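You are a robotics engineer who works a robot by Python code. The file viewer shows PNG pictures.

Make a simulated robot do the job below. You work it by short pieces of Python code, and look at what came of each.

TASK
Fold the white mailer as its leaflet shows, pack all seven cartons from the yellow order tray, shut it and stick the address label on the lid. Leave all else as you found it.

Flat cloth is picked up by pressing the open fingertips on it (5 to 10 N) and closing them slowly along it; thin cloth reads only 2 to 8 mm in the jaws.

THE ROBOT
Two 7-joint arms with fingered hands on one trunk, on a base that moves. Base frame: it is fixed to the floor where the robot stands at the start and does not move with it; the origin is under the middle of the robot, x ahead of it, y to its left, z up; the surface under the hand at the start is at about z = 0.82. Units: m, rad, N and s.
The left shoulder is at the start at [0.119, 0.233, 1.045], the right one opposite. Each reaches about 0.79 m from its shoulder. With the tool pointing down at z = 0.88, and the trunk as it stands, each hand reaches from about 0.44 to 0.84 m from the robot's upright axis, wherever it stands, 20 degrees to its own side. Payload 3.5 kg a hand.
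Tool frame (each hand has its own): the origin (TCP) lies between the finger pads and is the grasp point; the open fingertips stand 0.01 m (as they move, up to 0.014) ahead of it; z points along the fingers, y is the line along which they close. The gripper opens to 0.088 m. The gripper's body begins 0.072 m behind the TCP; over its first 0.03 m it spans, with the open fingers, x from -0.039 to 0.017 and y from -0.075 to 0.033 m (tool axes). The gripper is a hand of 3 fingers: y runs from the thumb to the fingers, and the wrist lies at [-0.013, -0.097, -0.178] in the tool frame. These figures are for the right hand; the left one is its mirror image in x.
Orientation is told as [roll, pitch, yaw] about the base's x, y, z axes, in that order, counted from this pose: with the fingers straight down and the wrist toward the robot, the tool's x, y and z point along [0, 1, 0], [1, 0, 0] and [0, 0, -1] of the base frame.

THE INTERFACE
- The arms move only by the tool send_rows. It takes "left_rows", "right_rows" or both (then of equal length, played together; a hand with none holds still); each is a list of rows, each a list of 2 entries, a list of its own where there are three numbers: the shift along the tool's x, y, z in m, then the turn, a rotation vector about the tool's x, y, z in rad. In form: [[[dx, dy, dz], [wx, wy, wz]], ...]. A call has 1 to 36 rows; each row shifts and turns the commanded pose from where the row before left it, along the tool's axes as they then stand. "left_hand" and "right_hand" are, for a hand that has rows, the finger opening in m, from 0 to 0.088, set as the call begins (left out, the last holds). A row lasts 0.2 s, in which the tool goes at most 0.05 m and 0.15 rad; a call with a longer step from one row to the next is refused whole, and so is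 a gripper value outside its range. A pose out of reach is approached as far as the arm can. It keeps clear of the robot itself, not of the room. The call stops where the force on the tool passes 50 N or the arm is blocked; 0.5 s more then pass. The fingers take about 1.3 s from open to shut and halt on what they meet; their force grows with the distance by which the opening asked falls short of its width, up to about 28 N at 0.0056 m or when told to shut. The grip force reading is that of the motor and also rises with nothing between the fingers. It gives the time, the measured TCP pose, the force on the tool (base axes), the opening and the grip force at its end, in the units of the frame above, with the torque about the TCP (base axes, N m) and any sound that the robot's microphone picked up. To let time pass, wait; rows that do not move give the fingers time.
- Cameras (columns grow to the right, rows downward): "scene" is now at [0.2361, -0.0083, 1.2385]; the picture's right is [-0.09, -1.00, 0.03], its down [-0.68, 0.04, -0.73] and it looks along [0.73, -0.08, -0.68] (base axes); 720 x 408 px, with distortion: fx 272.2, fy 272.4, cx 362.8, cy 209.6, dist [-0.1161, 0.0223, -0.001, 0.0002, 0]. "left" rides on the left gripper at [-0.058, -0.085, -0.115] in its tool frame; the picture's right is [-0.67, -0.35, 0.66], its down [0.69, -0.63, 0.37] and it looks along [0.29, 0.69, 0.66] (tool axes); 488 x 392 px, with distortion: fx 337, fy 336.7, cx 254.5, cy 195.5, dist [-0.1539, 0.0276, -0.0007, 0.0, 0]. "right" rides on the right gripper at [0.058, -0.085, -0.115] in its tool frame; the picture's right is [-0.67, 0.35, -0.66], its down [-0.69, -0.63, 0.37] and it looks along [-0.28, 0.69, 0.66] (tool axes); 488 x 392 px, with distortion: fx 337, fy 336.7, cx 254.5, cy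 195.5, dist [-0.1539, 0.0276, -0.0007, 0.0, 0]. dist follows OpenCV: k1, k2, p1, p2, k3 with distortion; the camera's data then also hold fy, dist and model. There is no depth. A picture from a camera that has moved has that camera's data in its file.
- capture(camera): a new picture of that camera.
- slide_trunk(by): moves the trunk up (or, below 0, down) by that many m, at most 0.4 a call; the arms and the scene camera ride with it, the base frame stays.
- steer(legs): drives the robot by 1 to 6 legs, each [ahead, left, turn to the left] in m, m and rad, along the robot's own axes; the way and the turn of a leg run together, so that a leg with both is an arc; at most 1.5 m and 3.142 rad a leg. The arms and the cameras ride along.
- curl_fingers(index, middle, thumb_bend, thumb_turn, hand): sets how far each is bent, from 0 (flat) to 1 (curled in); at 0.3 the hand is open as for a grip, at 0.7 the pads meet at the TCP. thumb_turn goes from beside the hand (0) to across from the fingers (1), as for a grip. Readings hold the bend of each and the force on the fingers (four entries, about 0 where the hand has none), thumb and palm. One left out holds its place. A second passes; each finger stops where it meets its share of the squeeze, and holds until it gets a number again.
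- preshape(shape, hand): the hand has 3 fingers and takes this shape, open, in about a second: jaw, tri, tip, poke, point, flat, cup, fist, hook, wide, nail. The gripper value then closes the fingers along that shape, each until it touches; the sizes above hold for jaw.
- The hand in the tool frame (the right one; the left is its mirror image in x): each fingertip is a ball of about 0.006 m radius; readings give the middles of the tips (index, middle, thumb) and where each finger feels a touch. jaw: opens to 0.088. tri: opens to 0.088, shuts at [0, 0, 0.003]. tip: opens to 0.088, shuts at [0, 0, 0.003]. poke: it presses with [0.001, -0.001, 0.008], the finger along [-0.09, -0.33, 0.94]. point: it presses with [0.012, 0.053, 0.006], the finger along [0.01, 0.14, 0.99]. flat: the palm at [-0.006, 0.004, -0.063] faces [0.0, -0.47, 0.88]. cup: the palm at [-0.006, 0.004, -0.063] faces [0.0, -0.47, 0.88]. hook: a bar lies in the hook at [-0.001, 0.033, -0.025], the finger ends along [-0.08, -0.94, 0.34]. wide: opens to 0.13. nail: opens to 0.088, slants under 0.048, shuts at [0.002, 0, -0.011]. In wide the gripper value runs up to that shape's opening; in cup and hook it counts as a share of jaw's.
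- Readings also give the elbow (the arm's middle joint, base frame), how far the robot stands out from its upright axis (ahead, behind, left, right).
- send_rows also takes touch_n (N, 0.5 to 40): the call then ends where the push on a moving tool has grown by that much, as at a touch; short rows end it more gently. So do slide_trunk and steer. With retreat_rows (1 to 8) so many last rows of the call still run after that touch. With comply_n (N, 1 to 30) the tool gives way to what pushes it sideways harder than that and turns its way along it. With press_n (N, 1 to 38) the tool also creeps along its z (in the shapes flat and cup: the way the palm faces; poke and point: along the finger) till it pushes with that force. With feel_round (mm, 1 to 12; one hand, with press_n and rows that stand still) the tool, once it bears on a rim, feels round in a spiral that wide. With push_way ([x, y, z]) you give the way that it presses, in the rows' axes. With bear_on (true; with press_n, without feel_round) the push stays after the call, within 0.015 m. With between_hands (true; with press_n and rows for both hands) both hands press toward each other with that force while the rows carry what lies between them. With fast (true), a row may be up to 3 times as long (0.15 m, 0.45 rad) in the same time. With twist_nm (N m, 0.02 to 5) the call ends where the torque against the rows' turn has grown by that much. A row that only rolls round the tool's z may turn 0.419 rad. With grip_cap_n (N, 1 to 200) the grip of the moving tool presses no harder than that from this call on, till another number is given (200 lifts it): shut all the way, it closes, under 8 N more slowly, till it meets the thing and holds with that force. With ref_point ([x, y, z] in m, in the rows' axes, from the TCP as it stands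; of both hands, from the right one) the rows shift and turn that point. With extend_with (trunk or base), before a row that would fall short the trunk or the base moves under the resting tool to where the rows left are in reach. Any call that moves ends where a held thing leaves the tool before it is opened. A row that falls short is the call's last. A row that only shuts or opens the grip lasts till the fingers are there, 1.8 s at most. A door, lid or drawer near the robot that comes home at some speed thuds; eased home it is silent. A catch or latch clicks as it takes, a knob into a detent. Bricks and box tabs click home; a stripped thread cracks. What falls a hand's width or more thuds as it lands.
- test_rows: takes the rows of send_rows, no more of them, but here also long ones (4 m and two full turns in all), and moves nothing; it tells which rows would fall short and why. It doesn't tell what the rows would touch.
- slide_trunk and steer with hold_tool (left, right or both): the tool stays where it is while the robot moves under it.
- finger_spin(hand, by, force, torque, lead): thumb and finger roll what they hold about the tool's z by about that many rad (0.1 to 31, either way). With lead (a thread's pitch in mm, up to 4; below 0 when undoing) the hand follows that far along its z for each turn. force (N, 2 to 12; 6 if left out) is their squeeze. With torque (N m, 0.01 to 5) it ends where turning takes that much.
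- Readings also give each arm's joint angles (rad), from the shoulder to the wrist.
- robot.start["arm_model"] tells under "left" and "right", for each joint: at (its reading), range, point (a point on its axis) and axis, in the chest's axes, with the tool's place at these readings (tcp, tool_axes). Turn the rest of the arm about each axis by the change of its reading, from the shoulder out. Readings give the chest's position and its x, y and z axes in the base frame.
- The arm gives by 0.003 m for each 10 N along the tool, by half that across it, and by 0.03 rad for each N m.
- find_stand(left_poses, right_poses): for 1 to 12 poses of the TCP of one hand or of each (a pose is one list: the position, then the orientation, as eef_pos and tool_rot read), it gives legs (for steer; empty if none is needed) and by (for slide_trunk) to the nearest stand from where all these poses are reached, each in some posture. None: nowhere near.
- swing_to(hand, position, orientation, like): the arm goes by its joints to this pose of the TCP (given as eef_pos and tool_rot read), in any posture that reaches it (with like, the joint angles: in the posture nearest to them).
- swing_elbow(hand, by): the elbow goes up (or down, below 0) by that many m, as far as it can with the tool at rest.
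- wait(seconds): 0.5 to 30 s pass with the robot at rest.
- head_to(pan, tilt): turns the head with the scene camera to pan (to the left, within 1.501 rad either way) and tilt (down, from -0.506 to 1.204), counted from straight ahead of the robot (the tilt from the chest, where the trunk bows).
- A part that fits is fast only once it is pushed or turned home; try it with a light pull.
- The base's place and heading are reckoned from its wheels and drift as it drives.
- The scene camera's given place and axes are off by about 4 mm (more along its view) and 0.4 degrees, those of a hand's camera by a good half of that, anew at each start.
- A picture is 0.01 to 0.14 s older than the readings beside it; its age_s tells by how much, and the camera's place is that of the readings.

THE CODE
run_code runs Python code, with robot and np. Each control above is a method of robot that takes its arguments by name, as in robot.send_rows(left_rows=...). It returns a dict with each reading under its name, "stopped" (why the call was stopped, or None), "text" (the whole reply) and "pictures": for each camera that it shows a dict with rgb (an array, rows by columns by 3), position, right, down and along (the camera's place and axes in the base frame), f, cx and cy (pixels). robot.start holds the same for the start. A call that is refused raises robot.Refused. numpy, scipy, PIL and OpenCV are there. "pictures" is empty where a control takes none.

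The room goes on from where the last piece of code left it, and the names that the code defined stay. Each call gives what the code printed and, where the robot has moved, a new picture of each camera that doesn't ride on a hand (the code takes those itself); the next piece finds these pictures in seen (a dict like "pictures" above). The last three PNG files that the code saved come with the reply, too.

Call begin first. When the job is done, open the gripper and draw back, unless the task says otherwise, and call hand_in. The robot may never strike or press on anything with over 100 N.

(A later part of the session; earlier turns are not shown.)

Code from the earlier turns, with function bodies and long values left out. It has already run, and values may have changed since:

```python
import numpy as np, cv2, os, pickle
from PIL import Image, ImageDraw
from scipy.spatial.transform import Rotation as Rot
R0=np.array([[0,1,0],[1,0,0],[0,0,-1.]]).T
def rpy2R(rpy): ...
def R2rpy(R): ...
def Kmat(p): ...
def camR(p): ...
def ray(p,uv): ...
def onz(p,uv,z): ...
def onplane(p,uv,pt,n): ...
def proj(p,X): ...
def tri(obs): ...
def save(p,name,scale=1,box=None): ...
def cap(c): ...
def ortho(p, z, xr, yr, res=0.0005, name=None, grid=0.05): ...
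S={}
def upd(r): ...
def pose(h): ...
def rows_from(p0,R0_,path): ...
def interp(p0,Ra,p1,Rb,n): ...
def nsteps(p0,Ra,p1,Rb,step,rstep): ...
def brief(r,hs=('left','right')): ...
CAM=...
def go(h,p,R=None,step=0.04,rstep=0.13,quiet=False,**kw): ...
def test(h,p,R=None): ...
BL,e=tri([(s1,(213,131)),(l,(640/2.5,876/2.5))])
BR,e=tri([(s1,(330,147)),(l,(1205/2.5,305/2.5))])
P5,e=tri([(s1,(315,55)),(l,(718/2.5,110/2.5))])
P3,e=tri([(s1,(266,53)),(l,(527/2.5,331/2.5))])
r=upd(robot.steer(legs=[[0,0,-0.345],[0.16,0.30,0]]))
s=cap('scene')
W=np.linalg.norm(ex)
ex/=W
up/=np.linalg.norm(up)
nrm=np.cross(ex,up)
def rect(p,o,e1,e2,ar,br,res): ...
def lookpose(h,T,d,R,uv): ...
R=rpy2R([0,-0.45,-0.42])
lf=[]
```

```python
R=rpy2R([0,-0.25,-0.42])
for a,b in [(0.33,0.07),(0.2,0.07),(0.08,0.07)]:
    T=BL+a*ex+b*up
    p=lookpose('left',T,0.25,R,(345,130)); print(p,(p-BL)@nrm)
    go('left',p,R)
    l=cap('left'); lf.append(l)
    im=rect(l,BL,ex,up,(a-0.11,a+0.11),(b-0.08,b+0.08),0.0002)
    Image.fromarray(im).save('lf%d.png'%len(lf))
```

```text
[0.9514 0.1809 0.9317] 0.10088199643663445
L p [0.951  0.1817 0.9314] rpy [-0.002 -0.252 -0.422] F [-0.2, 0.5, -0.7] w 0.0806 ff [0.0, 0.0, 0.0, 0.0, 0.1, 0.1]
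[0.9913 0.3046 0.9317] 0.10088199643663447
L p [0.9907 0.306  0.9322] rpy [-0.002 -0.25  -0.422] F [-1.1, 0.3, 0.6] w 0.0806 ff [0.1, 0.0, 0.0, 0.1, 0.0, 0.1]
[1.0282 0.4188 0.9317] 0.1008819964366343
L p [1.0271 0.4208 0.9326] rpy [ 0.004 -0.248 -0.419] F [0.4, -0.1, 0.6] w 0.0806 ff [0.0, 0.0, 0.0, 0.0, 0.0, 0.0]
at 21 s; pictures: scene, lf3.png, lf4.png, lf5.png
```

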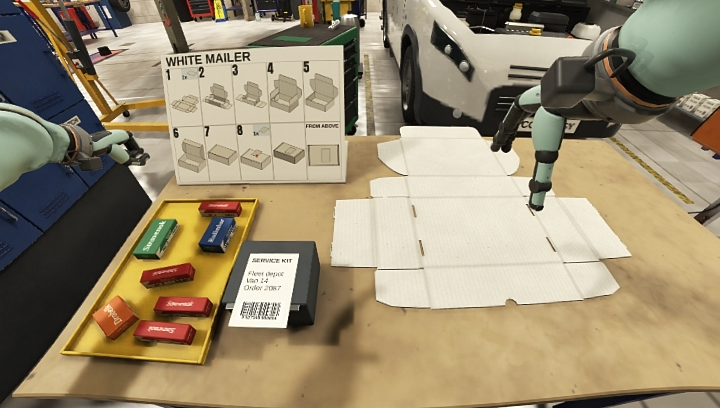

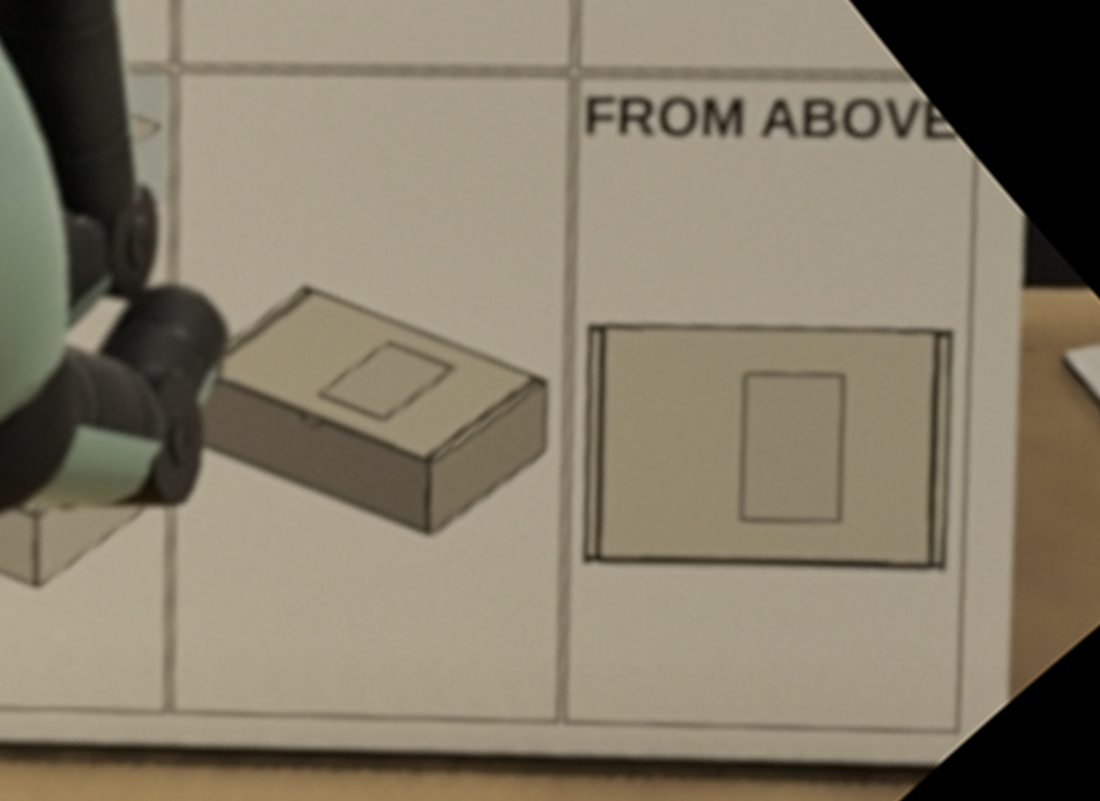

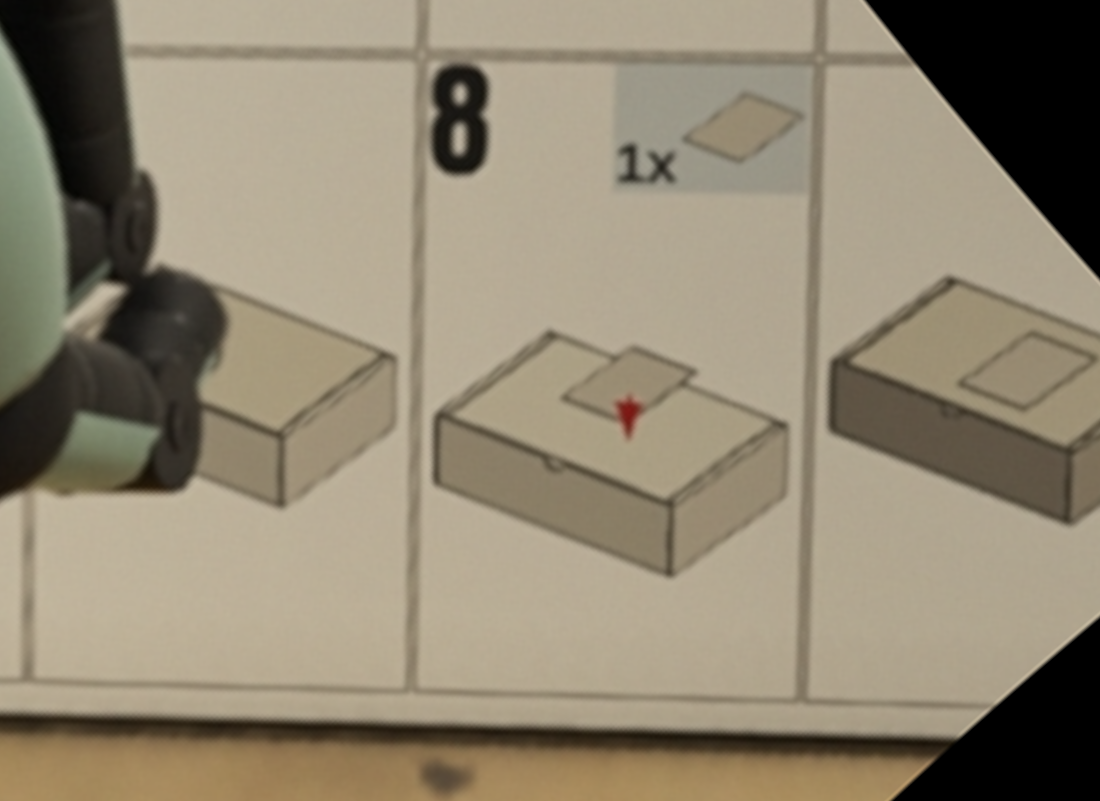

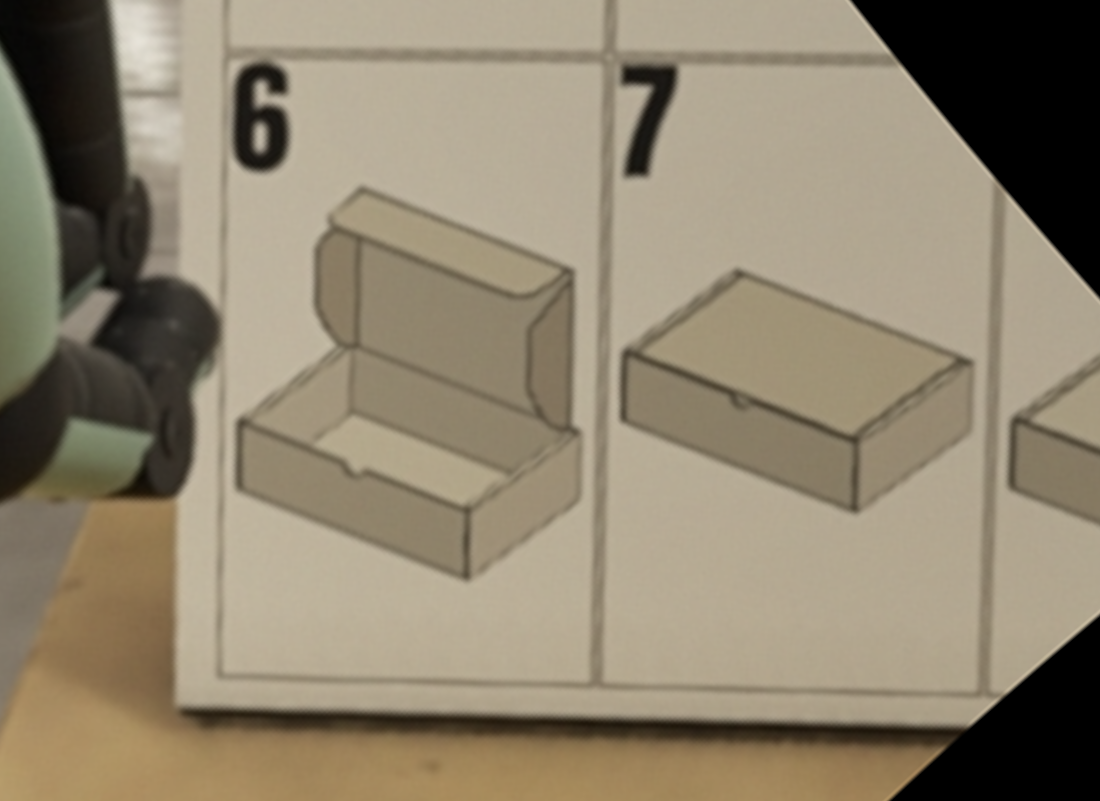

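```python
th=-0.355
def Rz(a): return Rot.from_euler('z',a).as_matrix()
def T2B(p): return Rz(th)@np.array(p,float)
def B2T(p): return (Rz(th).T@np.array(p,float).T).T
go('left',T2B([0.62,0.58,1.10]),rpy2R([0,0,th]))
go('right',T2B([0.60,-0.02,1.10]),rpy2R([0,0,th]))
upd(robot.preshape(shape='jaw',hand='left'))
r=upd(robot.steer(legs=[[0,-0.225,0.01]])); brief(r); print(S['robot x, y, heading'],S['chest position'])
upd(robot.head_to(pan=0,tilt=0.6))
s=cap('scene'); save(s,'s.png',2)
def orthoT(p,z,ur,vr,res=0.0006,name='o.png',grid=0.05):
    q=dict(p); M=Rz(th).T
    for k in('position','right','down','along'): q[k]=M@np.array(p[k])
    return ortho(q,z,ur,vr,res,name,grid)
orthoT(s,0.825,(0.5,1.25),(-0.3,0.45));
```

```text
L p [0.7844 0.3268 1.1004] rpy [ 0.004  0.    -0.356] F [-1.2, 0.4, -0.3] w 0.0806 ff [0.0, 0.0, 0.0, 0.0, 0.1, 0.0]
R p [ 0.5536 -0.2271  1.0996] rpy [-0.006  0.    -0.35 ] F [0.2, -0.4, -0.4] w 0.0876 ff [0.0, 0.1, 0.0, 0.0, 0.0, 0.0]
L p [0.705  0.1224 1.0996] rpy [ 0.001  0.002 -0.348] F [0.4, 0.1, 0.4] w 0.0879 ff [0.0, 0.1, 0.0, 0.0, 0.1, 0.0]
R p [ 0.479  -0.4323  1.1013] rpy [-0.003  0.004 -0.343] F [0.3, 0.2, 1.0] w 0.0876 ff [0.1, 0.0, 0.0, 0.0, 0.0, 0.0]
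[0.1763, 0.0167, -0.357] [0.2321, -0.0007, 1.0381]
at 29 s; pictures: scene, s.png, o.png
```

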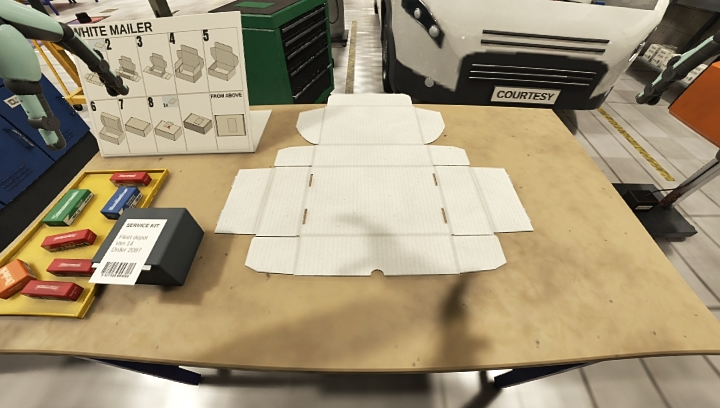

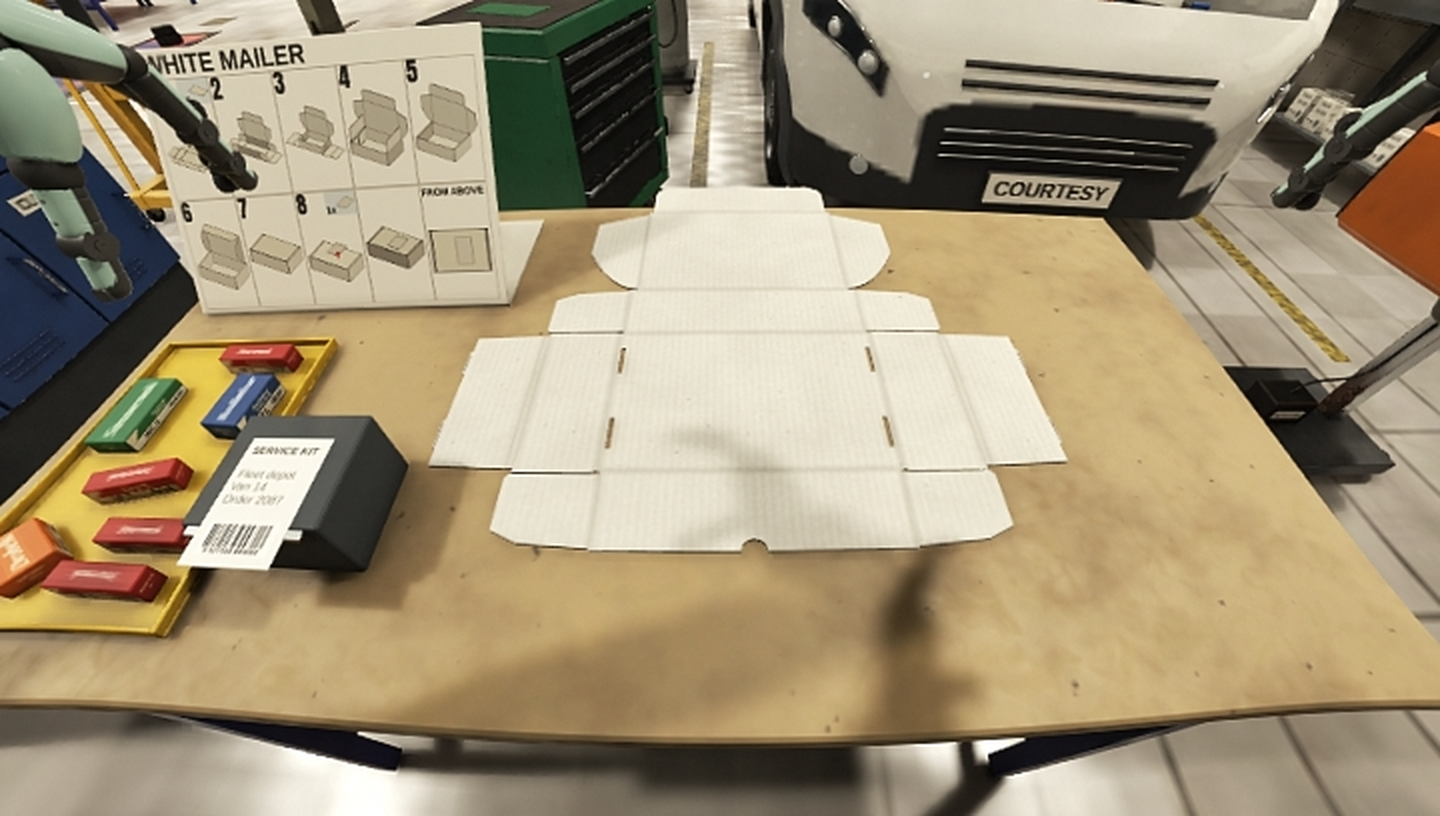

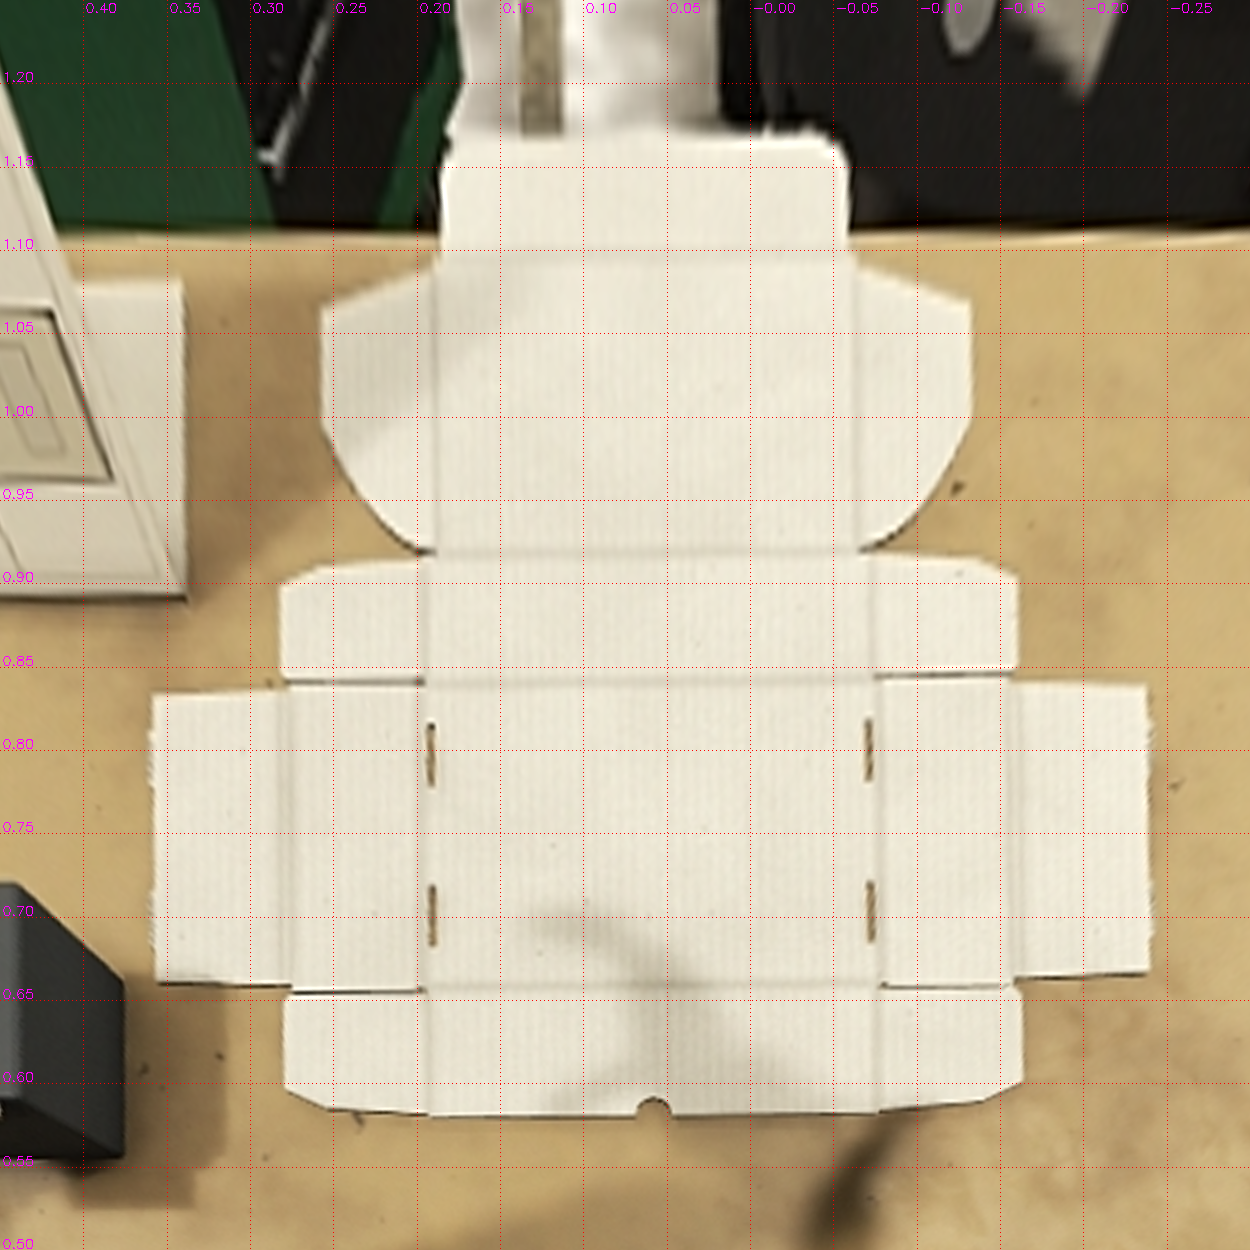

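```python
h3=r'''
def Rz(a): return Rot.from_euler('z',a).as_matrix()
def Ry(a): return Rot.from_euler('y',a).as_matrix()
def Rx(a): return Rot.from_euler('x',a).as_matrix()
D=np.pi/180
def RT(yaw=0,pitch=0,roll=0):
    # degrees; table frame; roll, pitch about the yawed axes
    return Rz(yaw*D)@Ry(pitch*D)@Rx(roll*D)@R0
def poseT(h):
    p,R=pose(h); return Rz(th).T@p, Rz(th).T@R
def tipsT(h):
    p,R=poseT(h); return p+np.array(S[h+'_fingertips'])@R.T
def FT(h): return Rz(th).T@np.array(S[h+'_ft_force'])
def rep(r=None,hs=('left','right')):
    if r is not None and r.get('stopped'): print('STOP:',r['stopped'])
    for h in hs:
        p,R=poseT(h); e=Rot.from_matrix(R@R0.T).as_euler('xyz')[::-1]/D
        print(h[0].upper(),'p',p,'ypr',e.round(1),'F',FT(h).round(1),'w',S[h+'_gripper_width'],'ff',S.get(h+'_finger forces'))
    if r is not None:
        for l in r['text'].split('\n'):
            k=l.split(':')[0]
            if k not in KNOWN and not l.startswith('at ') and l.strip() and not (r.get('stopped') and r['stopped'] in l): print('   >>',l)
KNOWN=set(robot.start.keys())
def path_rows(h,wps,step=0.04,rstep=0.13):
    p,R=poseT(h); p0,Ra=p,R; path=[]
    for q,Q in wps:
        q=p if q is None else np.array(q,float); Q=R if Q is None else Q
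        path+=interp(p,R,q,Q,nsteps(p,R,q,Q,step,rstep)); p,R=q,Q
    return rows_from(p0,Ra,path)
def run(h,wps,step=0.04,rstep=0.13,quiet=False,w=None,**kw):
    rows=path_rows(h,wps,step,rstep)
    if w is not None: kw[h+'_hand']=w
    for i in range(0,len(rows),36):
        r=upd(robot.send_rows(**{h+'_rows':rows[i:i+36]},**kw))
        if r['stopped']: break
    if not quiet or r['stopped']: rep(r,(h,))
    return r
def mv(h,p=None,R=None,**kw): return run(h,[(p,R)],**kw)
def rel(h,d,**kw): return mv(h,poseT(h)[0]+np.array(d,float),**kw)
def tst(h,wps,step=0.2,rstep=0.5):
    return robot.test_rows(**{h+'_rows':path_rows(h,wps,step,rstep)[:36]})['text'].split('\n')[0]
def toT(p):
    q=dict(p); M=Rz(th).T
    for k in('position','right','down','along'): q[k]=M@np.array(p[k])
    return q
def capT(c): return toT(cap(c))
def shape(h,s): return upd(robot.preshape(shape=s,hand=h))
'''
open('/workdir/h3.py','w').write(h3); exec(h3)
print(tst('right',[([0.62,0.06,1.0],RT(90))]))
print(S['right_joint angles'])
```

```text
right hand would fall short: row 2, 3, 4 (row 2: joint 7 at its end (1 is at the shoulder); short by 0.076 m and 0.384 rad; another posture of the arm reaches the last pose; with extend_with the robot looks for a place from which the rows are in reach)
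[2.093, 1.894, -1.075, 2.131, -1.96, 1.847, -2.951]
at 29 s; pictures: scene
```

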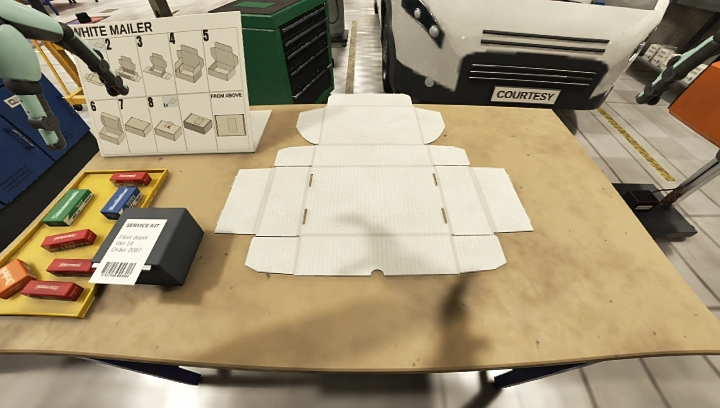

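```python
h4=r'''
from scipy.optimize import least_squares
AM=robot.start['arm_model']
def rodr(a,t):
    K=np.array([[0,-a[2],a[1]],[a[2],0,-a[0]],[-a[1],a[0],0]]); return np.eye(3)+np.sin(t)*K+(1-np.cos(t))*K@K
_A={h:dict(ax=[np.array(a)/np.linalg.norm(a) for a in AM[h]['axis']],pt=[np.array(a) for a in AM[h]['point']],at=np.array(AM[h]['at']),rng=np.array(AM[h]['range']),tcp=np.array(AM[h]['tcp']),R=np.array(AM[h]['tool_axes']).T) for h in AM}
def chestT():
    return Rz(th).T@np.array(S['chest position']), Rz(th).T@np.array(S['chest axes']).T
def fk(h,q,ch=None,full=False):
    m=_A[h]; cp,cR=chestT() if ch is None else ch
    R=cR.copy();t=cp.copy();pts=[];axs=[]
    for i in range(7):
        pts.append(R@m['pt'][i]+t); axs.append(R@m['ax'][i])
        Q=rodr(m['ax'][i],q[i]-m['at'][i]); t=t+R@(m['pt'][i]-Q@m['pt'][i]); R=R@Q
    p=R@m['tcp']+t; Rt=R@m['R']
    return (p,Rt,np.array(pts),np.array(axs)) if full else (p,Rt)
def ik(h,p,R,q0,ch=None,it=60,center=0.05):
    m=_A[h]; q=np.array(q0,float); lo,hi=m['rng'].T; mid=(lo+hi)/2; ch=chestT() if ch is None else ch
    for k in range(it):
        pp,RR,pts,axs=fk(h,q,ch,True)
        e=np.r_[np.array(p)-pp,0.3*Rot.from_matrix(R@RR.T).as_rotvec()]
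        J=np.r_[np.cross(axs,pp-pts).T,0.3*axs.T]
        Ji=J.T@np.linalg.inv(J@J.T+1e-4*np.eye(6))
        g=-((q-mid)/((hi-lo)/2))**5*center*4 if k<it-8 else np.zeros(7)
        dq=Ji@e+(np.eye(7)-Ji@J)@g
        dq*=min(1,0.3/max(1e-9,np.abs(dq).max())); q=np.clip(q+dq,lo+0.01,hi-0.01)
    return q,np.linalg.norm(e),float(np.minimum(q-lo,hi-q).min())
def iks(h,p,R,n=25,ch=None):
    m=_A[h]; lo,hi=m['rng'].T; out=[]; rg=np.random.default_rng(0)
    for i in range(n):
        q,e,mg=ik(h,p,R,lo+(hi-lo)*rg.uniform(0.1,0.9,7),ch)
        if e<2e-3 and not any(np.abs(q-o[0]).max()<0.5 for o in out): out.append((q,mg,fk(h,q,ch,True)[2][3]))
    return sorted(out,key=lambda o:-o[1])
def swing(h,p,R,like=None):
    kw={} if like is None else dict(like=[float(x) for x in like])
    r=upd(robot.swing_to(hand=h,position=[float(x) for x in Rz(th)@np.array(p)],orientation=[float(x) for x in R2rpy(Rz(th)@R)],**kw)); rep(r,(h,)); print('q',S[h+'_joint angles'],'elbow',Rz(th).T@np.array(S[h+'_elbow'])); return r
'''
open('/workdir/h4.py','w').write(h4); exec(h4)
for h in('left','right'):
    print(fk(h,S[h+'_joint angles'])[0],poseT(h)[0]); print(fk(h,S[h+'_joint angles'],full=True)[2])
print(chestT())
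for yaw,pitch in[(0,0),(45,0),(90,0),(135,0),(180,0),(90,-30),(90,30),(-45,0)]:
    print(yaw,pitch)
    for o in iks('right',[0.72,-0.05,0.88],RT(yaw,pitch),14): print('   ',o[0].round(2),round(o[1],2),o[2].round(2))
```

```text
[0.6135 0.3598 1.103 ] [0.6185 0.3599 1.0996]
[[0.2517 0.2529 1.0283]
 [0.2764 0.3139 1.0427]
 [0.3042 0.3974 1.0636]
 [0.3871 0.581  1.1317]
 [0.4399 0.5259 1.19  ]
 [0.516  0.3717 1.2805]
 [0.5492 0.3719 1.2367]]
[ 0.595  -0.2382  1.1046] [ 0.5995 -0.2388  1.1013]
[[ 0.2522 -0.0931  1.0283]
 [ 0.2768 -0.1516  1.0508]
 [ 0.2823 -0.2382  1.076 ]
 [ 0.3165 -0.4336  1.1531]
 [ 0.3832 -0.3888  1.2056]
 [ 0.4975 -0.2514  1.2821]
 [ 0.5307 -0.2512  1.2383]]
(array([0.2178, 0.0799, 1.0381]), array([[ 0.9587, -0.0013,  0.2846],
       [ 0.0012,  1.    ,  0.0002],
       [-0.2846,  0.0001,  0.9587]]))
0 0
    [ 1.45  1.   -0.93  2.03  1.52 -1.9   1.87] 0.49 [ 0.52 -0.33  1.01]
    [ 2.08  1.12 -1.74  2.04 -2.4   1.31 -1.97] 0.46 [ 0.51 -0.31  1.15]
    [ 1.05 -0.28  0.24  2.    0.58 -2.57  0.89] 0.12 [ 0.46 -0.03  0.83]
45 0
    [ 1.18  0.95 -0.56  1.9   1.69 -1.62  0.71] 0.61 [ 0.5  -0.34  0.95]
    [ 1.79  1.25 -1.45  1.92  1.74 -0.92  0.61] 0.59 [ 0.49 -0.36  1.1 ]
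    [ 1.15  0.89 -0.49  1.9  -2.49  1.7   2.82] 0.18 [ 0.5  -0.33  0.93]
    [ 1.99  1.25 -1.7   1.92 -1.78  0.77 -2.97] 0.03 [ 0.49 -0.35  1.13]
90 0
    [ 1.52  1.07 -1.03  1.57 -1.56  1.42  1.92] 0.95 [ 0.52 -0.34  1.03]
    [ 1.93  1.14 -1.66  1.57 -1.04  1.08  1.82] 0.9 [ 0.52 -0.33  1.12]
    [ 1.3   0.9  -0.63  1.56  2.26 -1.74 -0.2 ] 0.6 [ 0.52 -0.32  0.97]
    [ 2.31 -0.24  2.27  1.56 -0.48 -2.3  -1.49] 0.16 [0.51 0.03 1.11]
    [ 2.46  0.87 -2.56  1.56 -2.7  -0.91 -1.47] 0.01 [ 0.51 -0.24  1.22]
135 0
    [ 1.67  0.83 -1.14  1.16 -1.68  2.08  0.82] 0.78 [ 0.56 -0.27  1.04]
    [ 2.27 -0.1   2.38  1.16 -0.73 -2.54 -1.79] 0.18 [ 0.54 -0.01  1.11]
    [ 2.25  0.74 -2.33  1.16 -2.72 -1.66 -1.61] 0.14 [ 0.55 -0.21  1.17]
    [ 1.58  0.79 -0.95  1.16  2.82 -2.22 -0.77] 0.04 [ 0.56 -0.26  1.02]
180 0
    [ 2.06  0.61 -1.91  0.92 -1.52  2.36 -0.27] 0.5 [ 0.57 -0.18  1.11]
    [ 2.23 -0.13  2.4   0.91 -0.98 -2.7  -2.23] 0.16 [ 0.53 -0.    1.1 ]
    [ 2.18  0.55 -2.22  0.91 -2.74 -2.24 -1.86] 0.12 [ 0.57 -0.15  1.14]
90 -30
    [ 1.16  1.05 -0.71  1.51 -1.16  1.27  1.6 ] 1.0 [ 0.48 -0.36  0.96]
    [ 1.68  1.23 -1.57  1.53 -0.4   1.03  1.21] 0.99 [ 0.5  -0.36  1.07]
    [ 0.97  0.65 -0.1   1.5   2.35 -1.8  -0.4 ] 0.52 [ 0.48 -0.29  0.86]
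    [ 2.05  1.15 -2.15  1.52 -2.5  -1.07 -1.72] 0.37 [ 0.51 -0.33  1.13]
90 30
    [ 2.08  0.9  -1.72  1.5  -1.56  1.46  2.07] 0.84 [ 0.55 -0.26  1.14]
    [ 1.74  0.87 -1.19  1.5   2.27 -1.87  0.03] 0.59 [ 0.56 -0.27  1.06]
-45 0
    [ 2.27  0.84 -1.94  1.85 -2.25  1.71 -1.43] 0.61 [ 0.54 -0.23  1.19]
    [ 1.59  0.79 -1.06  1.84  2.84  2.78 -2.39] 0.02 [ 0.56 -0.26  1.02]
at 29 s; pictures: none, as the robot has not moved
```

```python
p=[0.64,-0.2,1.10]; R=RT(40)
q,e,m=ik('right',p,R,[1.6,1.1,-1.0,1.9,1.7,-1.4,0.7]); print(q,e,m)
try: swing('right',p,R,q)
except robot.Refused as ex_: print(ex_)
```

```text
[ 1.6977  1.691  -0.7386  1.8654  2.5112 -1.6843  0.5684] 2.4800942407099965e-16 0.3510983707986135
R p [ 0.6395 -0.1984  1.101 ] ypr [40.  -0.1  0.2] F [0.3 0.4 0.2] w 0.0879 ff [0.0, 0.0, 0.0, 0.0, 0.0, 0.1]
q [1.67, 1.7, -0.695, 1.881, 2.519, -1.691, 0.583] elbow [ 0.3749 -0.4275  1.1322]
at 34 s; pictures: scene
```

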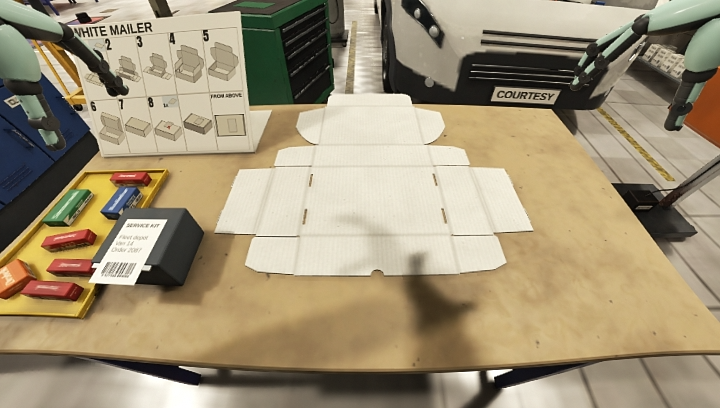

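```python
mv('right',[0.66,0.08,0.98],RT(90))
upd(robot.head_to(pan=0,tilt=0.35))
ims=[]
def side(h,c,res=0.0006):
    p,R=poseT(h)
    im=rect(c,p,R[:,1],-R[:,2],(-0.16,0.12),(-0.03,0.22),res).copy()
    for t in S[h+'_fingertips']:
        cv2.circle(im,(int((t[1]+0.16)/res),int((0.22+t[2])/res)),int(0.006/res),(255,0,0),1)
    cv2.drawMarker(im,(int(0.16/res),int(0.22/res)),(255,0,255))
    return im
for sh in['jaw','nail','poke','point','flat','hook']:
    shape('right',sh); im=side('right',capT('scene')); cv2.putText(im,sh,(5,25),0,0.9,(255,0,0),2); ims.append(im); print(sh,S['right_fingertips'],S['right_bend'])
Image.fromarray(np.vstack([np.hstack(ims[:3]),np.hstack(ims[3:])])).save('a.png')
```

```text
R p [0.6597 0.0803 0.9784] ypr [90.1  0.1  0.1] F [ 0.5  1.  -0.8] w 0.0879 ff [0.1, 0.0, 0.0, 0.1, 0.0, 0.0]
   >> right joints allow a turn about the tool's z of: [2.793, -0.698]
jaw [[0.0047, 0.0491, 0.0012], [-0.0085, 0.0501, 0.0033], [0.0002, -0.05, 0.0014]] [0.3, 0.3, 0.3, 0.97]
nail [[-0.0001, 0.0483, 0.0017], [-0.0074, -0.0023, -0.0363], [0.0002, -0.05, 0.0014]] [0.31, 0.9, 0.3, 0.97]
poke [[0.0025, 0.0024, 0.003], [-0.0076, -0.0034, -0.0338], [0.0089, 0.0022, -0.0327]] [0.7, 0.89, 1.0, 0.94]
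point [[0.0117, 0.0575, -0.0019], [-0.0076, -0.0064, -0.043], [0.0156, 0.0288, -0.0228]] [0.25, 0.96, 0.98, 0.58]
flat [[0.0103, 0.0795, -0.0191], [-0.0086, 0.0817, -0.0091], [0.0359, 0.0457, -0.039]] [0.02, 0.07, 0.34, 0.11]
hook [[0.0069, 0.0282, -0.014], [-0.0096, 0.033, -0.0081], [0.0404, 0.0426, -0.0352]] [0.59, 0.5, 0.76, 0.1]
at 44 s; pictures: scene, a.png
```

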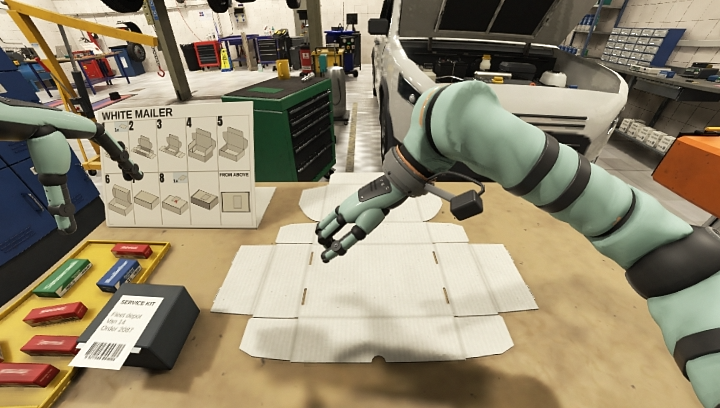

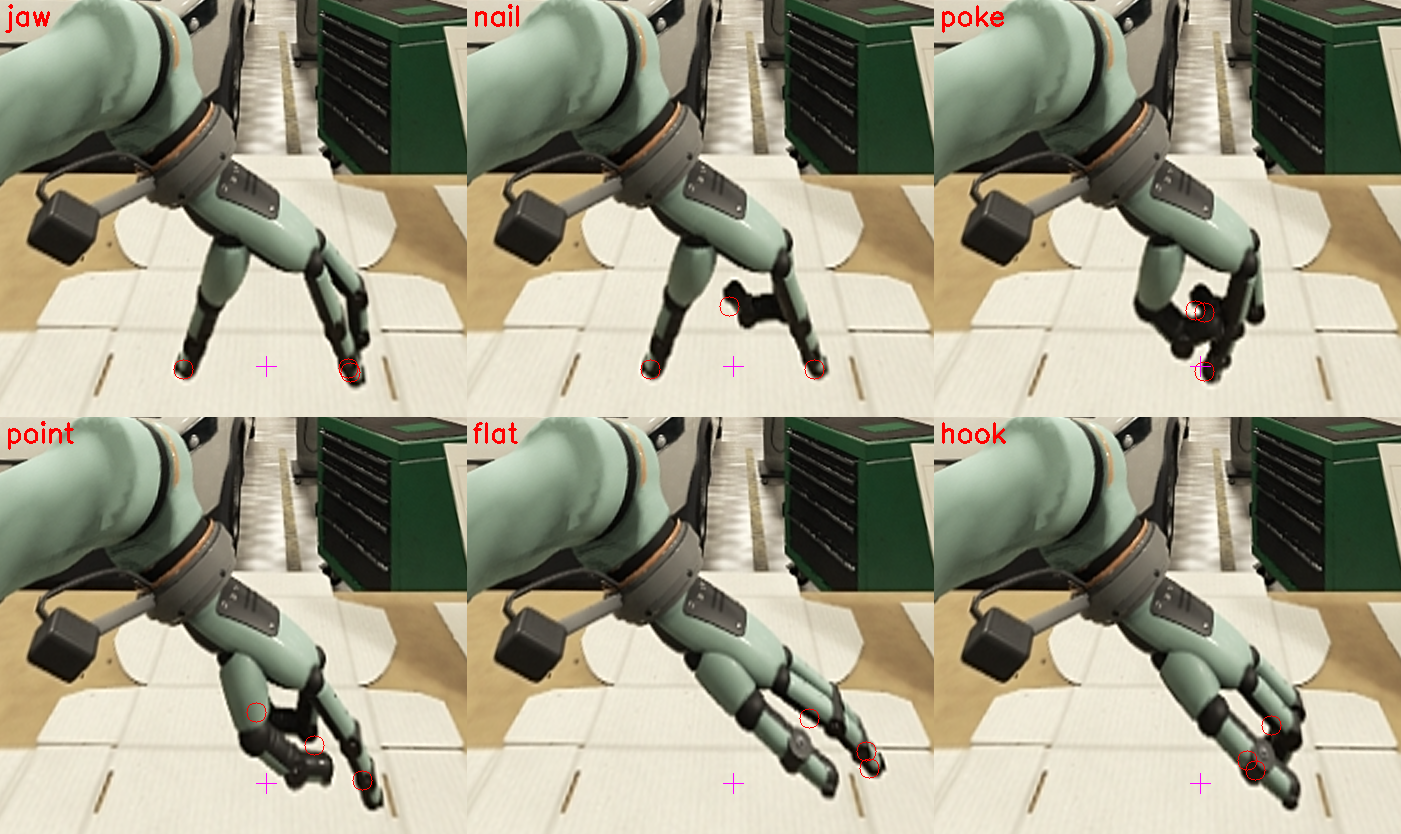

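```python
KNOWN|={"right joints allow a turn about the tool's z of","left joints allow a turn about the tool's z of"}
upd(robot.head_to(pan=0,tilt=0.6))
shape('right','jaw')
mv('right',[0.70,0.02,0.90],RT(60),w=0.0)
def touch(h,d,n=1.5,step=0.002,**kw):
    r=rel(h,d,step=step,touch_n=n,quiet=True,**kw); return r
for xy in[(0.70,0.02),(0.80,-0.03),(0.75,-0.27),(0.60,-0.2)]:
    mv('right',[*xy,0.87],RT(60),quiet=True); mv('right',[*xy,0.845],RT(60),quiet=True)
    r=touch('right',[0,0,-0.03],2,0.001); print(tipsT('right'))
    if xy==(0.70,0.02): print(r['text'])
    rel('right',[0,0,0.03],quiet=True)
```

```text
R p [0.6994 0.0167 0.9009] ypr [60.3  0.1 -0.3] F [ 0.1 -0.5  0.4] w 0.0251 ff [0.1, 0.0, 0.1, 0.0, 0.0, 0.0]
STOP: stopped in row 17 (right hand): the force on the tool changed by as much as was asked; the commanded pose now lies on the row's line, as far along as the tool got
R p [0.7016 0.0203 0.8313] ypr [59.9 -0.3  0.1] F [-0.2  1.   0.6] w 0.0 ff [0.0, 0.0, 0.1, 0.1, 0.1, 0.1]
[[0.6959 0.0199 0.8296]
 [0.7089 0.0163 0.8296]
 [0.7032 0.0205 0.8311]]
time_s: 53.4
left_eef_pos: [0.7046, 0.1226, 1.1004]
left_tool_rot: [0.001, 0.002, -0.348]
left_ft_force: [-0.2, 0.3, 0.8]
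left_torque: [-0.02, -0.02, -0.01]
left_gripper_width: 0.0879
left_grasp_force: 0.1
left_shape: jaw
left_bend: [0.3, 0.3, 0.33, 0.97]
left_finger forces: [0.1, 0.1, 0.0, 0.0, 0.1, 0.0]
left_fingertips: [[-0.0049, 0.0488, 0.0021], [0.0096, 0.0507, 0.0031], [0.0001, -0.0512, 0.0005]]
left_joint angles: [1.662, 1.641, -0.538, 2.101, 2.374, -2.115, 1.66]
left_elbow: [0.567, 0.4107, 1.1331]
right_eef_pos: [0.6649, -0.2248, 0.8313]
right_tool_rot: [0.001, -0.005, 0.69]
right_ft_force: [0.2, 1.0, 0.6]
right_torque: [-0.02, 0.01, 0.02]
right_gripper_width: 0.0
right_grasp_force: 28.4
right_shape: jaw
right_bend: [0.72, 0.72, 0.74, 1.0]
right_finger forces: [0.0, 0.0, 0.1, 0.1, 0.1, 0.1]
right_fingertips: [[0.0047, -0.0032, 0.0017], [-0.0084, 0.0002, 0.0017], [-0.0013, 0.0009, 0.0002]]
right_joint angles: [1.346, 0.939, -0.93, 1.885, 1.649, -1.262, 0.496]
right_elbow: [0.377, -0.482, 0.9735]
right joints allow a turn about the tool's z of: [1.745, -1.745]
trunk travel left (down, up): [-0.125, 0.329]
robot x, y, heading: [0.1764, 0.0169, -0.357]
stands out: [0.574, 0.258, 0.569, 0.468]
chest position: [0.2321, -0.0019, 1.0384]
chest axes: [[0.8991, -0.3322, -0.2851], [0.3464, 0.9381, -0.0006], [0.2677, -0.0983, 0.9585]]
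head pan, tilt: [0.002, 0.6]
stopped in row 17 (right hand): the force on the tool changed by as much as was asked; the commanded pose now lies on the row's line, as far along as the tool got
STOP: stopped in row 16 (right hand): the force on the tool changed by as much as was asked; the commanded pose now lies on the row's line, as far along as the tool got
R p [ 0.8015 -0.0301  0.8316] ypr [60.   0.2  0.1] F [ 0.1  0.3 -0.3] w 0.0 ff [0.1, 0.0, 0.0, 0.0, 0.0, 0.1]
[[ 0.7959 -0.0305  0.8299]
 [ 0.8089 -0.0341  0.8299]
 [ 0.8031 -0.0299  0.8314]]
STOP: stopped in row 19 (right hand): the force on the tool changed by as much as was asked; the commanded pose now lies on the row's line, as far along as the tool got
R p [ 0.7506 -0.2706  0.8282] ypr [60.   0.   0.1] F [-0.2  0.3  0.4] w 0.0 ff [0.0, 0.1, 0.0, 0.0, 0.0, 0.0]
[[ 0.7449 -0.271   0.8265]
 [ 0.7579 -0.2746  0.8265]
 [ 0.7521 -0.2705  0.828 ]]
STOP: stopped in row 19 (right hand): the force on the tool changed by as much as was asked; the commanded pose now lies on the row's line, as far along as the tool got
R p [ 0.6022 -0.2     0.8303] ypr [59.9 -0.3 -0.4] F [-0.3 -0.1 -0.8] w 0.0 ff [0.0, 0.0, 0.0, 0.0, 0.0, 0.0]
[[ 0.5965 -0.2004  0.8286]
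 [ 0.6095 -0.204   0.8287]
 [ 0.6037 -0.1998  0.8301]]
at 75 s; pictures: scene
```

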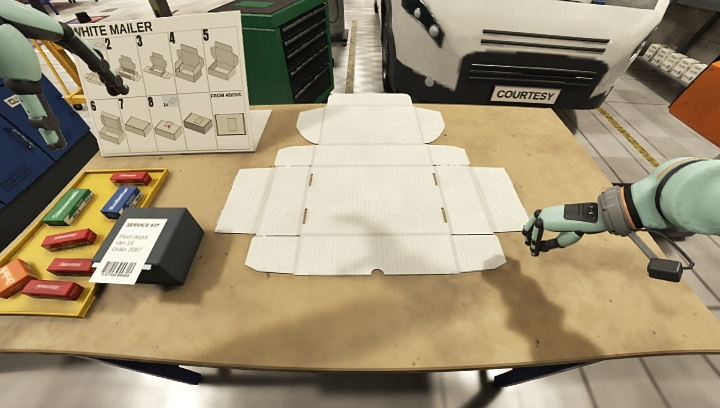

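```python
mv('right',[0.62,-0.17,0.86],RT(45),w=0.06)
c=capT('right'); save(c,'r1.png',2.5)
mv('right',[0.74,-0.16,0.87],RT(60),w=0.06)
c=capT('right'); save(c,'r2.png',2.5)
```

```text
R p [ 0.6189 -0.1706  0.8578] ypr [45.2 -0.1  0.1] F [-0.9 -0.3  0.4] w 0.0628 ff [0.0, 0.1, 0.0, 0.0, 0.0, 0.1]
R p [ 0.741  -0.16    0.8714] ypr [60.1  0.2  0.3] F [-0.3  0.8  0.6] w 0.0628 ff [0.0, 0.0, 0.0, 0.0, 0.0, 0.0]
at 78 s; pictures: scene, r1.png, r2.png
```

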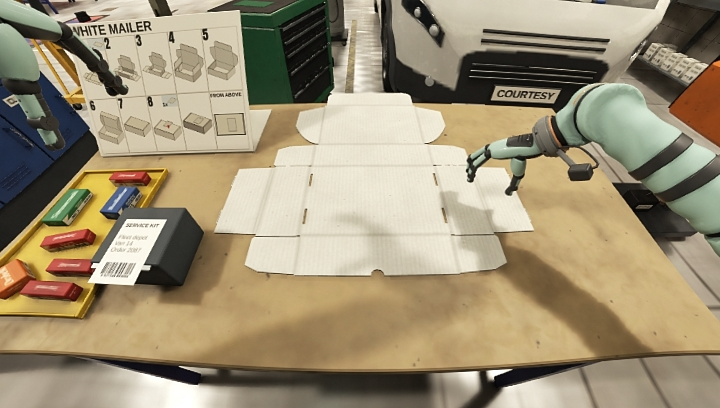

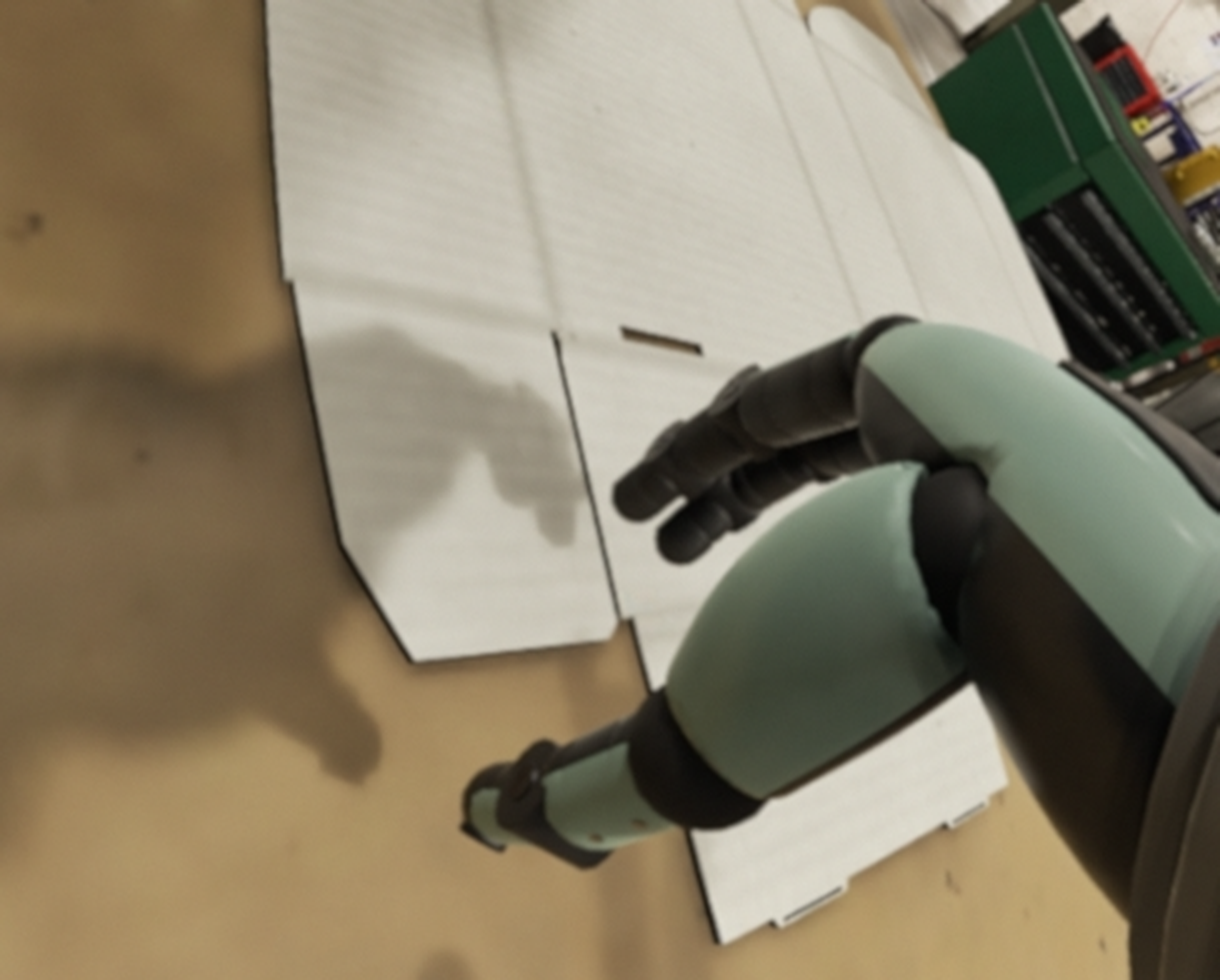

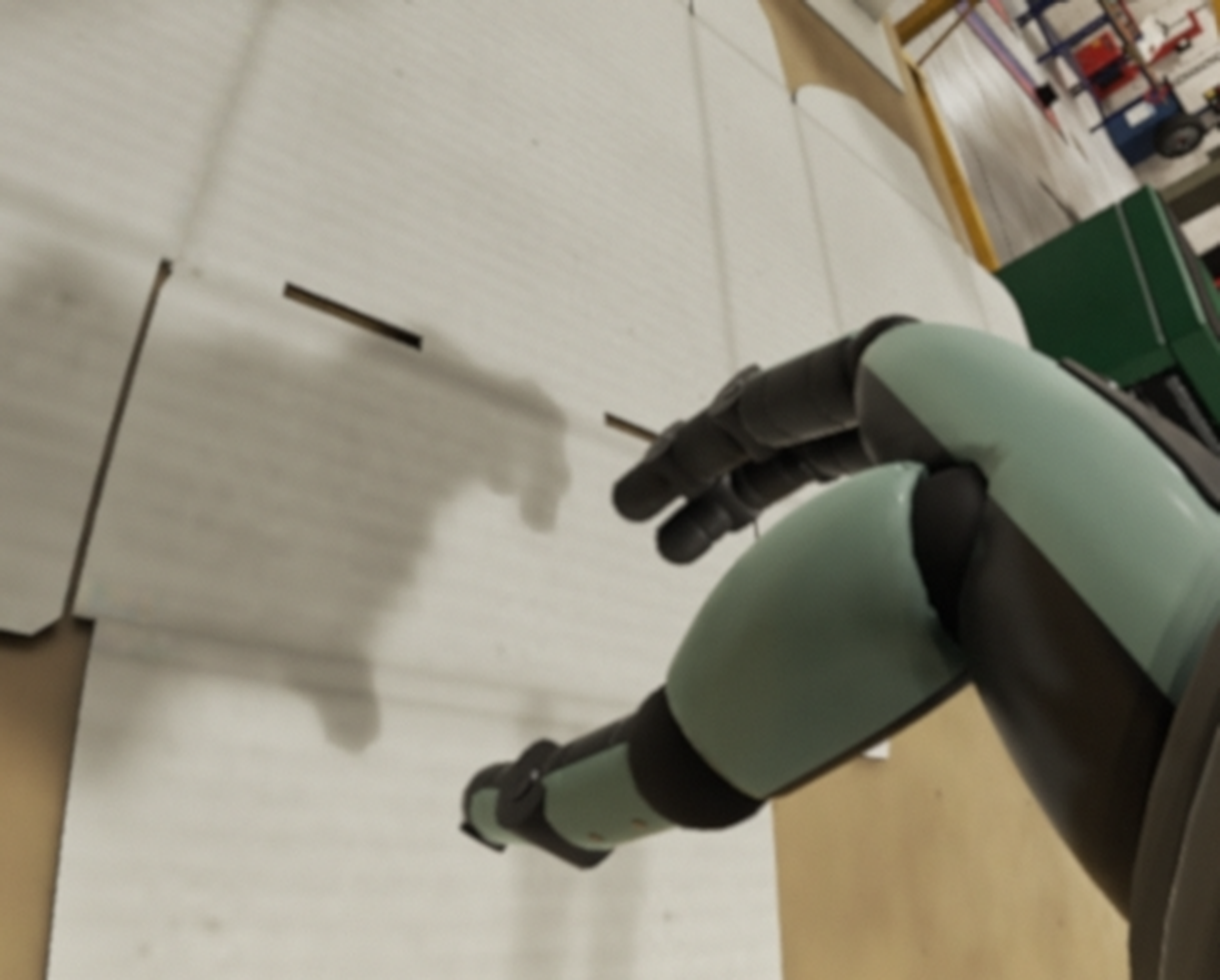

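```python
mv('right',[0.70,-0.10,0.97],RT(70))
shape('right','nail')
ims=[]
for w in[0.06,0.045,0.03,0.015]:
    upd(robot.send_rows(right_rows=[[[0,0,0],[0,0,0]]]*3,right_hand=w))
    c=capT('right'); ims.append(np.array(Image.fromarray(c['rgb']).crop((160,150,340,370)).resize((540,660),Image.LANCZOS))); print(w,S['right_fingertips'],S['right_bend'],S['right_gripper_width'])
Image.fromarray(np.vstack([np.hstack(ims[:2]),np.hstack(ims[2:])])).save('a.png')
for yaw in[0,-45,-90,-135]:
    print(yaw)
    for o in iks('left',[0.72,0.2,0.88],RT(yaw),14): print('   ',o[0].round(2),round(o[1],2),o[2].round(2))
```

```text
R p [ 0.6969 -0.0991  0.969 ] ypr [69.8 -0.1 -0.5] F [-0.9  0.   0.2] w 0.0628 ff [0.0, 0.1, 0.0, 0.0, 0.1, 0.0]
0.06 [[-0.0001, 0.0359, -0.0039], [-0.0077, -0.003, -0.0389], [0.0002, -0.0369, -0.0047]] [0.46, 0.93, 0.38, 1.0] 0.0597
0.045 [[0.0003, 0.0271, -0.0109], [-0.0073, -0.0029, -0.0404], [0.0004, -0.0289, -0.0103]] [0.57, 0.93, 0.38, 1.0] 0.0457
0.03 [[0.0002, 0.0214, -0.0114], [-0.0073, -0.0029, -0.0404], [0.0004, -0.0209, -0.0105]] [0.67, 0.93, 0.48, 1.0] 0.0295
0.015 [[0.0023, 0.0128, -0.0099], [-0.0073, -0.0029, -0.0404], [0.0028, -0.0142, -0.0107]] [0.72, 0.93, 0.5, 1.0] 0.0143
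0
    [ 1.48  0.98 -0.97  2.02  1.52 -1.9   1.89] 0.49 [0.53 0.48 1.01]
    [ 2.09  1.09 -1.75  2.03 -2.4   1.31 -1.94] 0.46 [0.52 0.46 1.15]
    [ 1.04 -0.28  0.2   2.    0.59 -2.57  0.93] 0.12 [0.46 0.19 0.83]
-45
    [ 1.2   0.92 -0.57  1.9   1.67 -1.63  0.73] 0.61 [0.5  0.49 0.95]
    [ 1.82  1.23 -1.48  1.92  1.72 -0.91  0.64] 0.59 [0.5  0.51 1.1 ]
    [ 1.16  0.86 -0.5   1.9  -2.52  1.72  2.83] 0.17 [0.5  0.48 0.93]
    [ 2.    1.23 -1.71  1.92 -1.8   0.77 -2.93] 0.07 [0.5  0.5  1.14]
-90
    [ 1.53  1.05 -1.04  1.57 -1.57  1.4   1.95] 0.94 [0.52 0.49 1.03]
    [ 1.95  1.12 -1.68  1.58 -1.03  1.06  1.84] 0.88 [0.52 0.48 1.12]
    [ 1.31  0.88 -0.64  1.56  2.24 -1.73 -0.19] 0.62 [0.52 0.47 0.97]
    [ 2.32 -0.27  2.27  1.57 -0.47 -2.29 -1.48] 0.13 [0.51 0.12 1.11]
    [ 2.46  0.85 -2.56  1.56 -2.68 -0.89 -1.48] 0.01 [0.52 0.39 1.22]
-135
    [ 1.67  0.81 -1.13  1.17 -1.69  2.07  0.85] 0.79 [0.56 0.42 1.04]
    [ 2.27 -0.12  2.38  1.16 -0.72 -2.54 -1.78] 0.18 [0.53 0.16 1.11]
    [ 2.26  0.72 -2.33  1.16 -2.72 -1.64 -1.61] 0.15 [0.55 0.36 1.17]
    [ 1.58  0.76 -0.94  1.16  2.8  -2.21 -0.76] 0.06 [0.56 0.42 1.01]
at 86 s; pictures: scene, a.png
```

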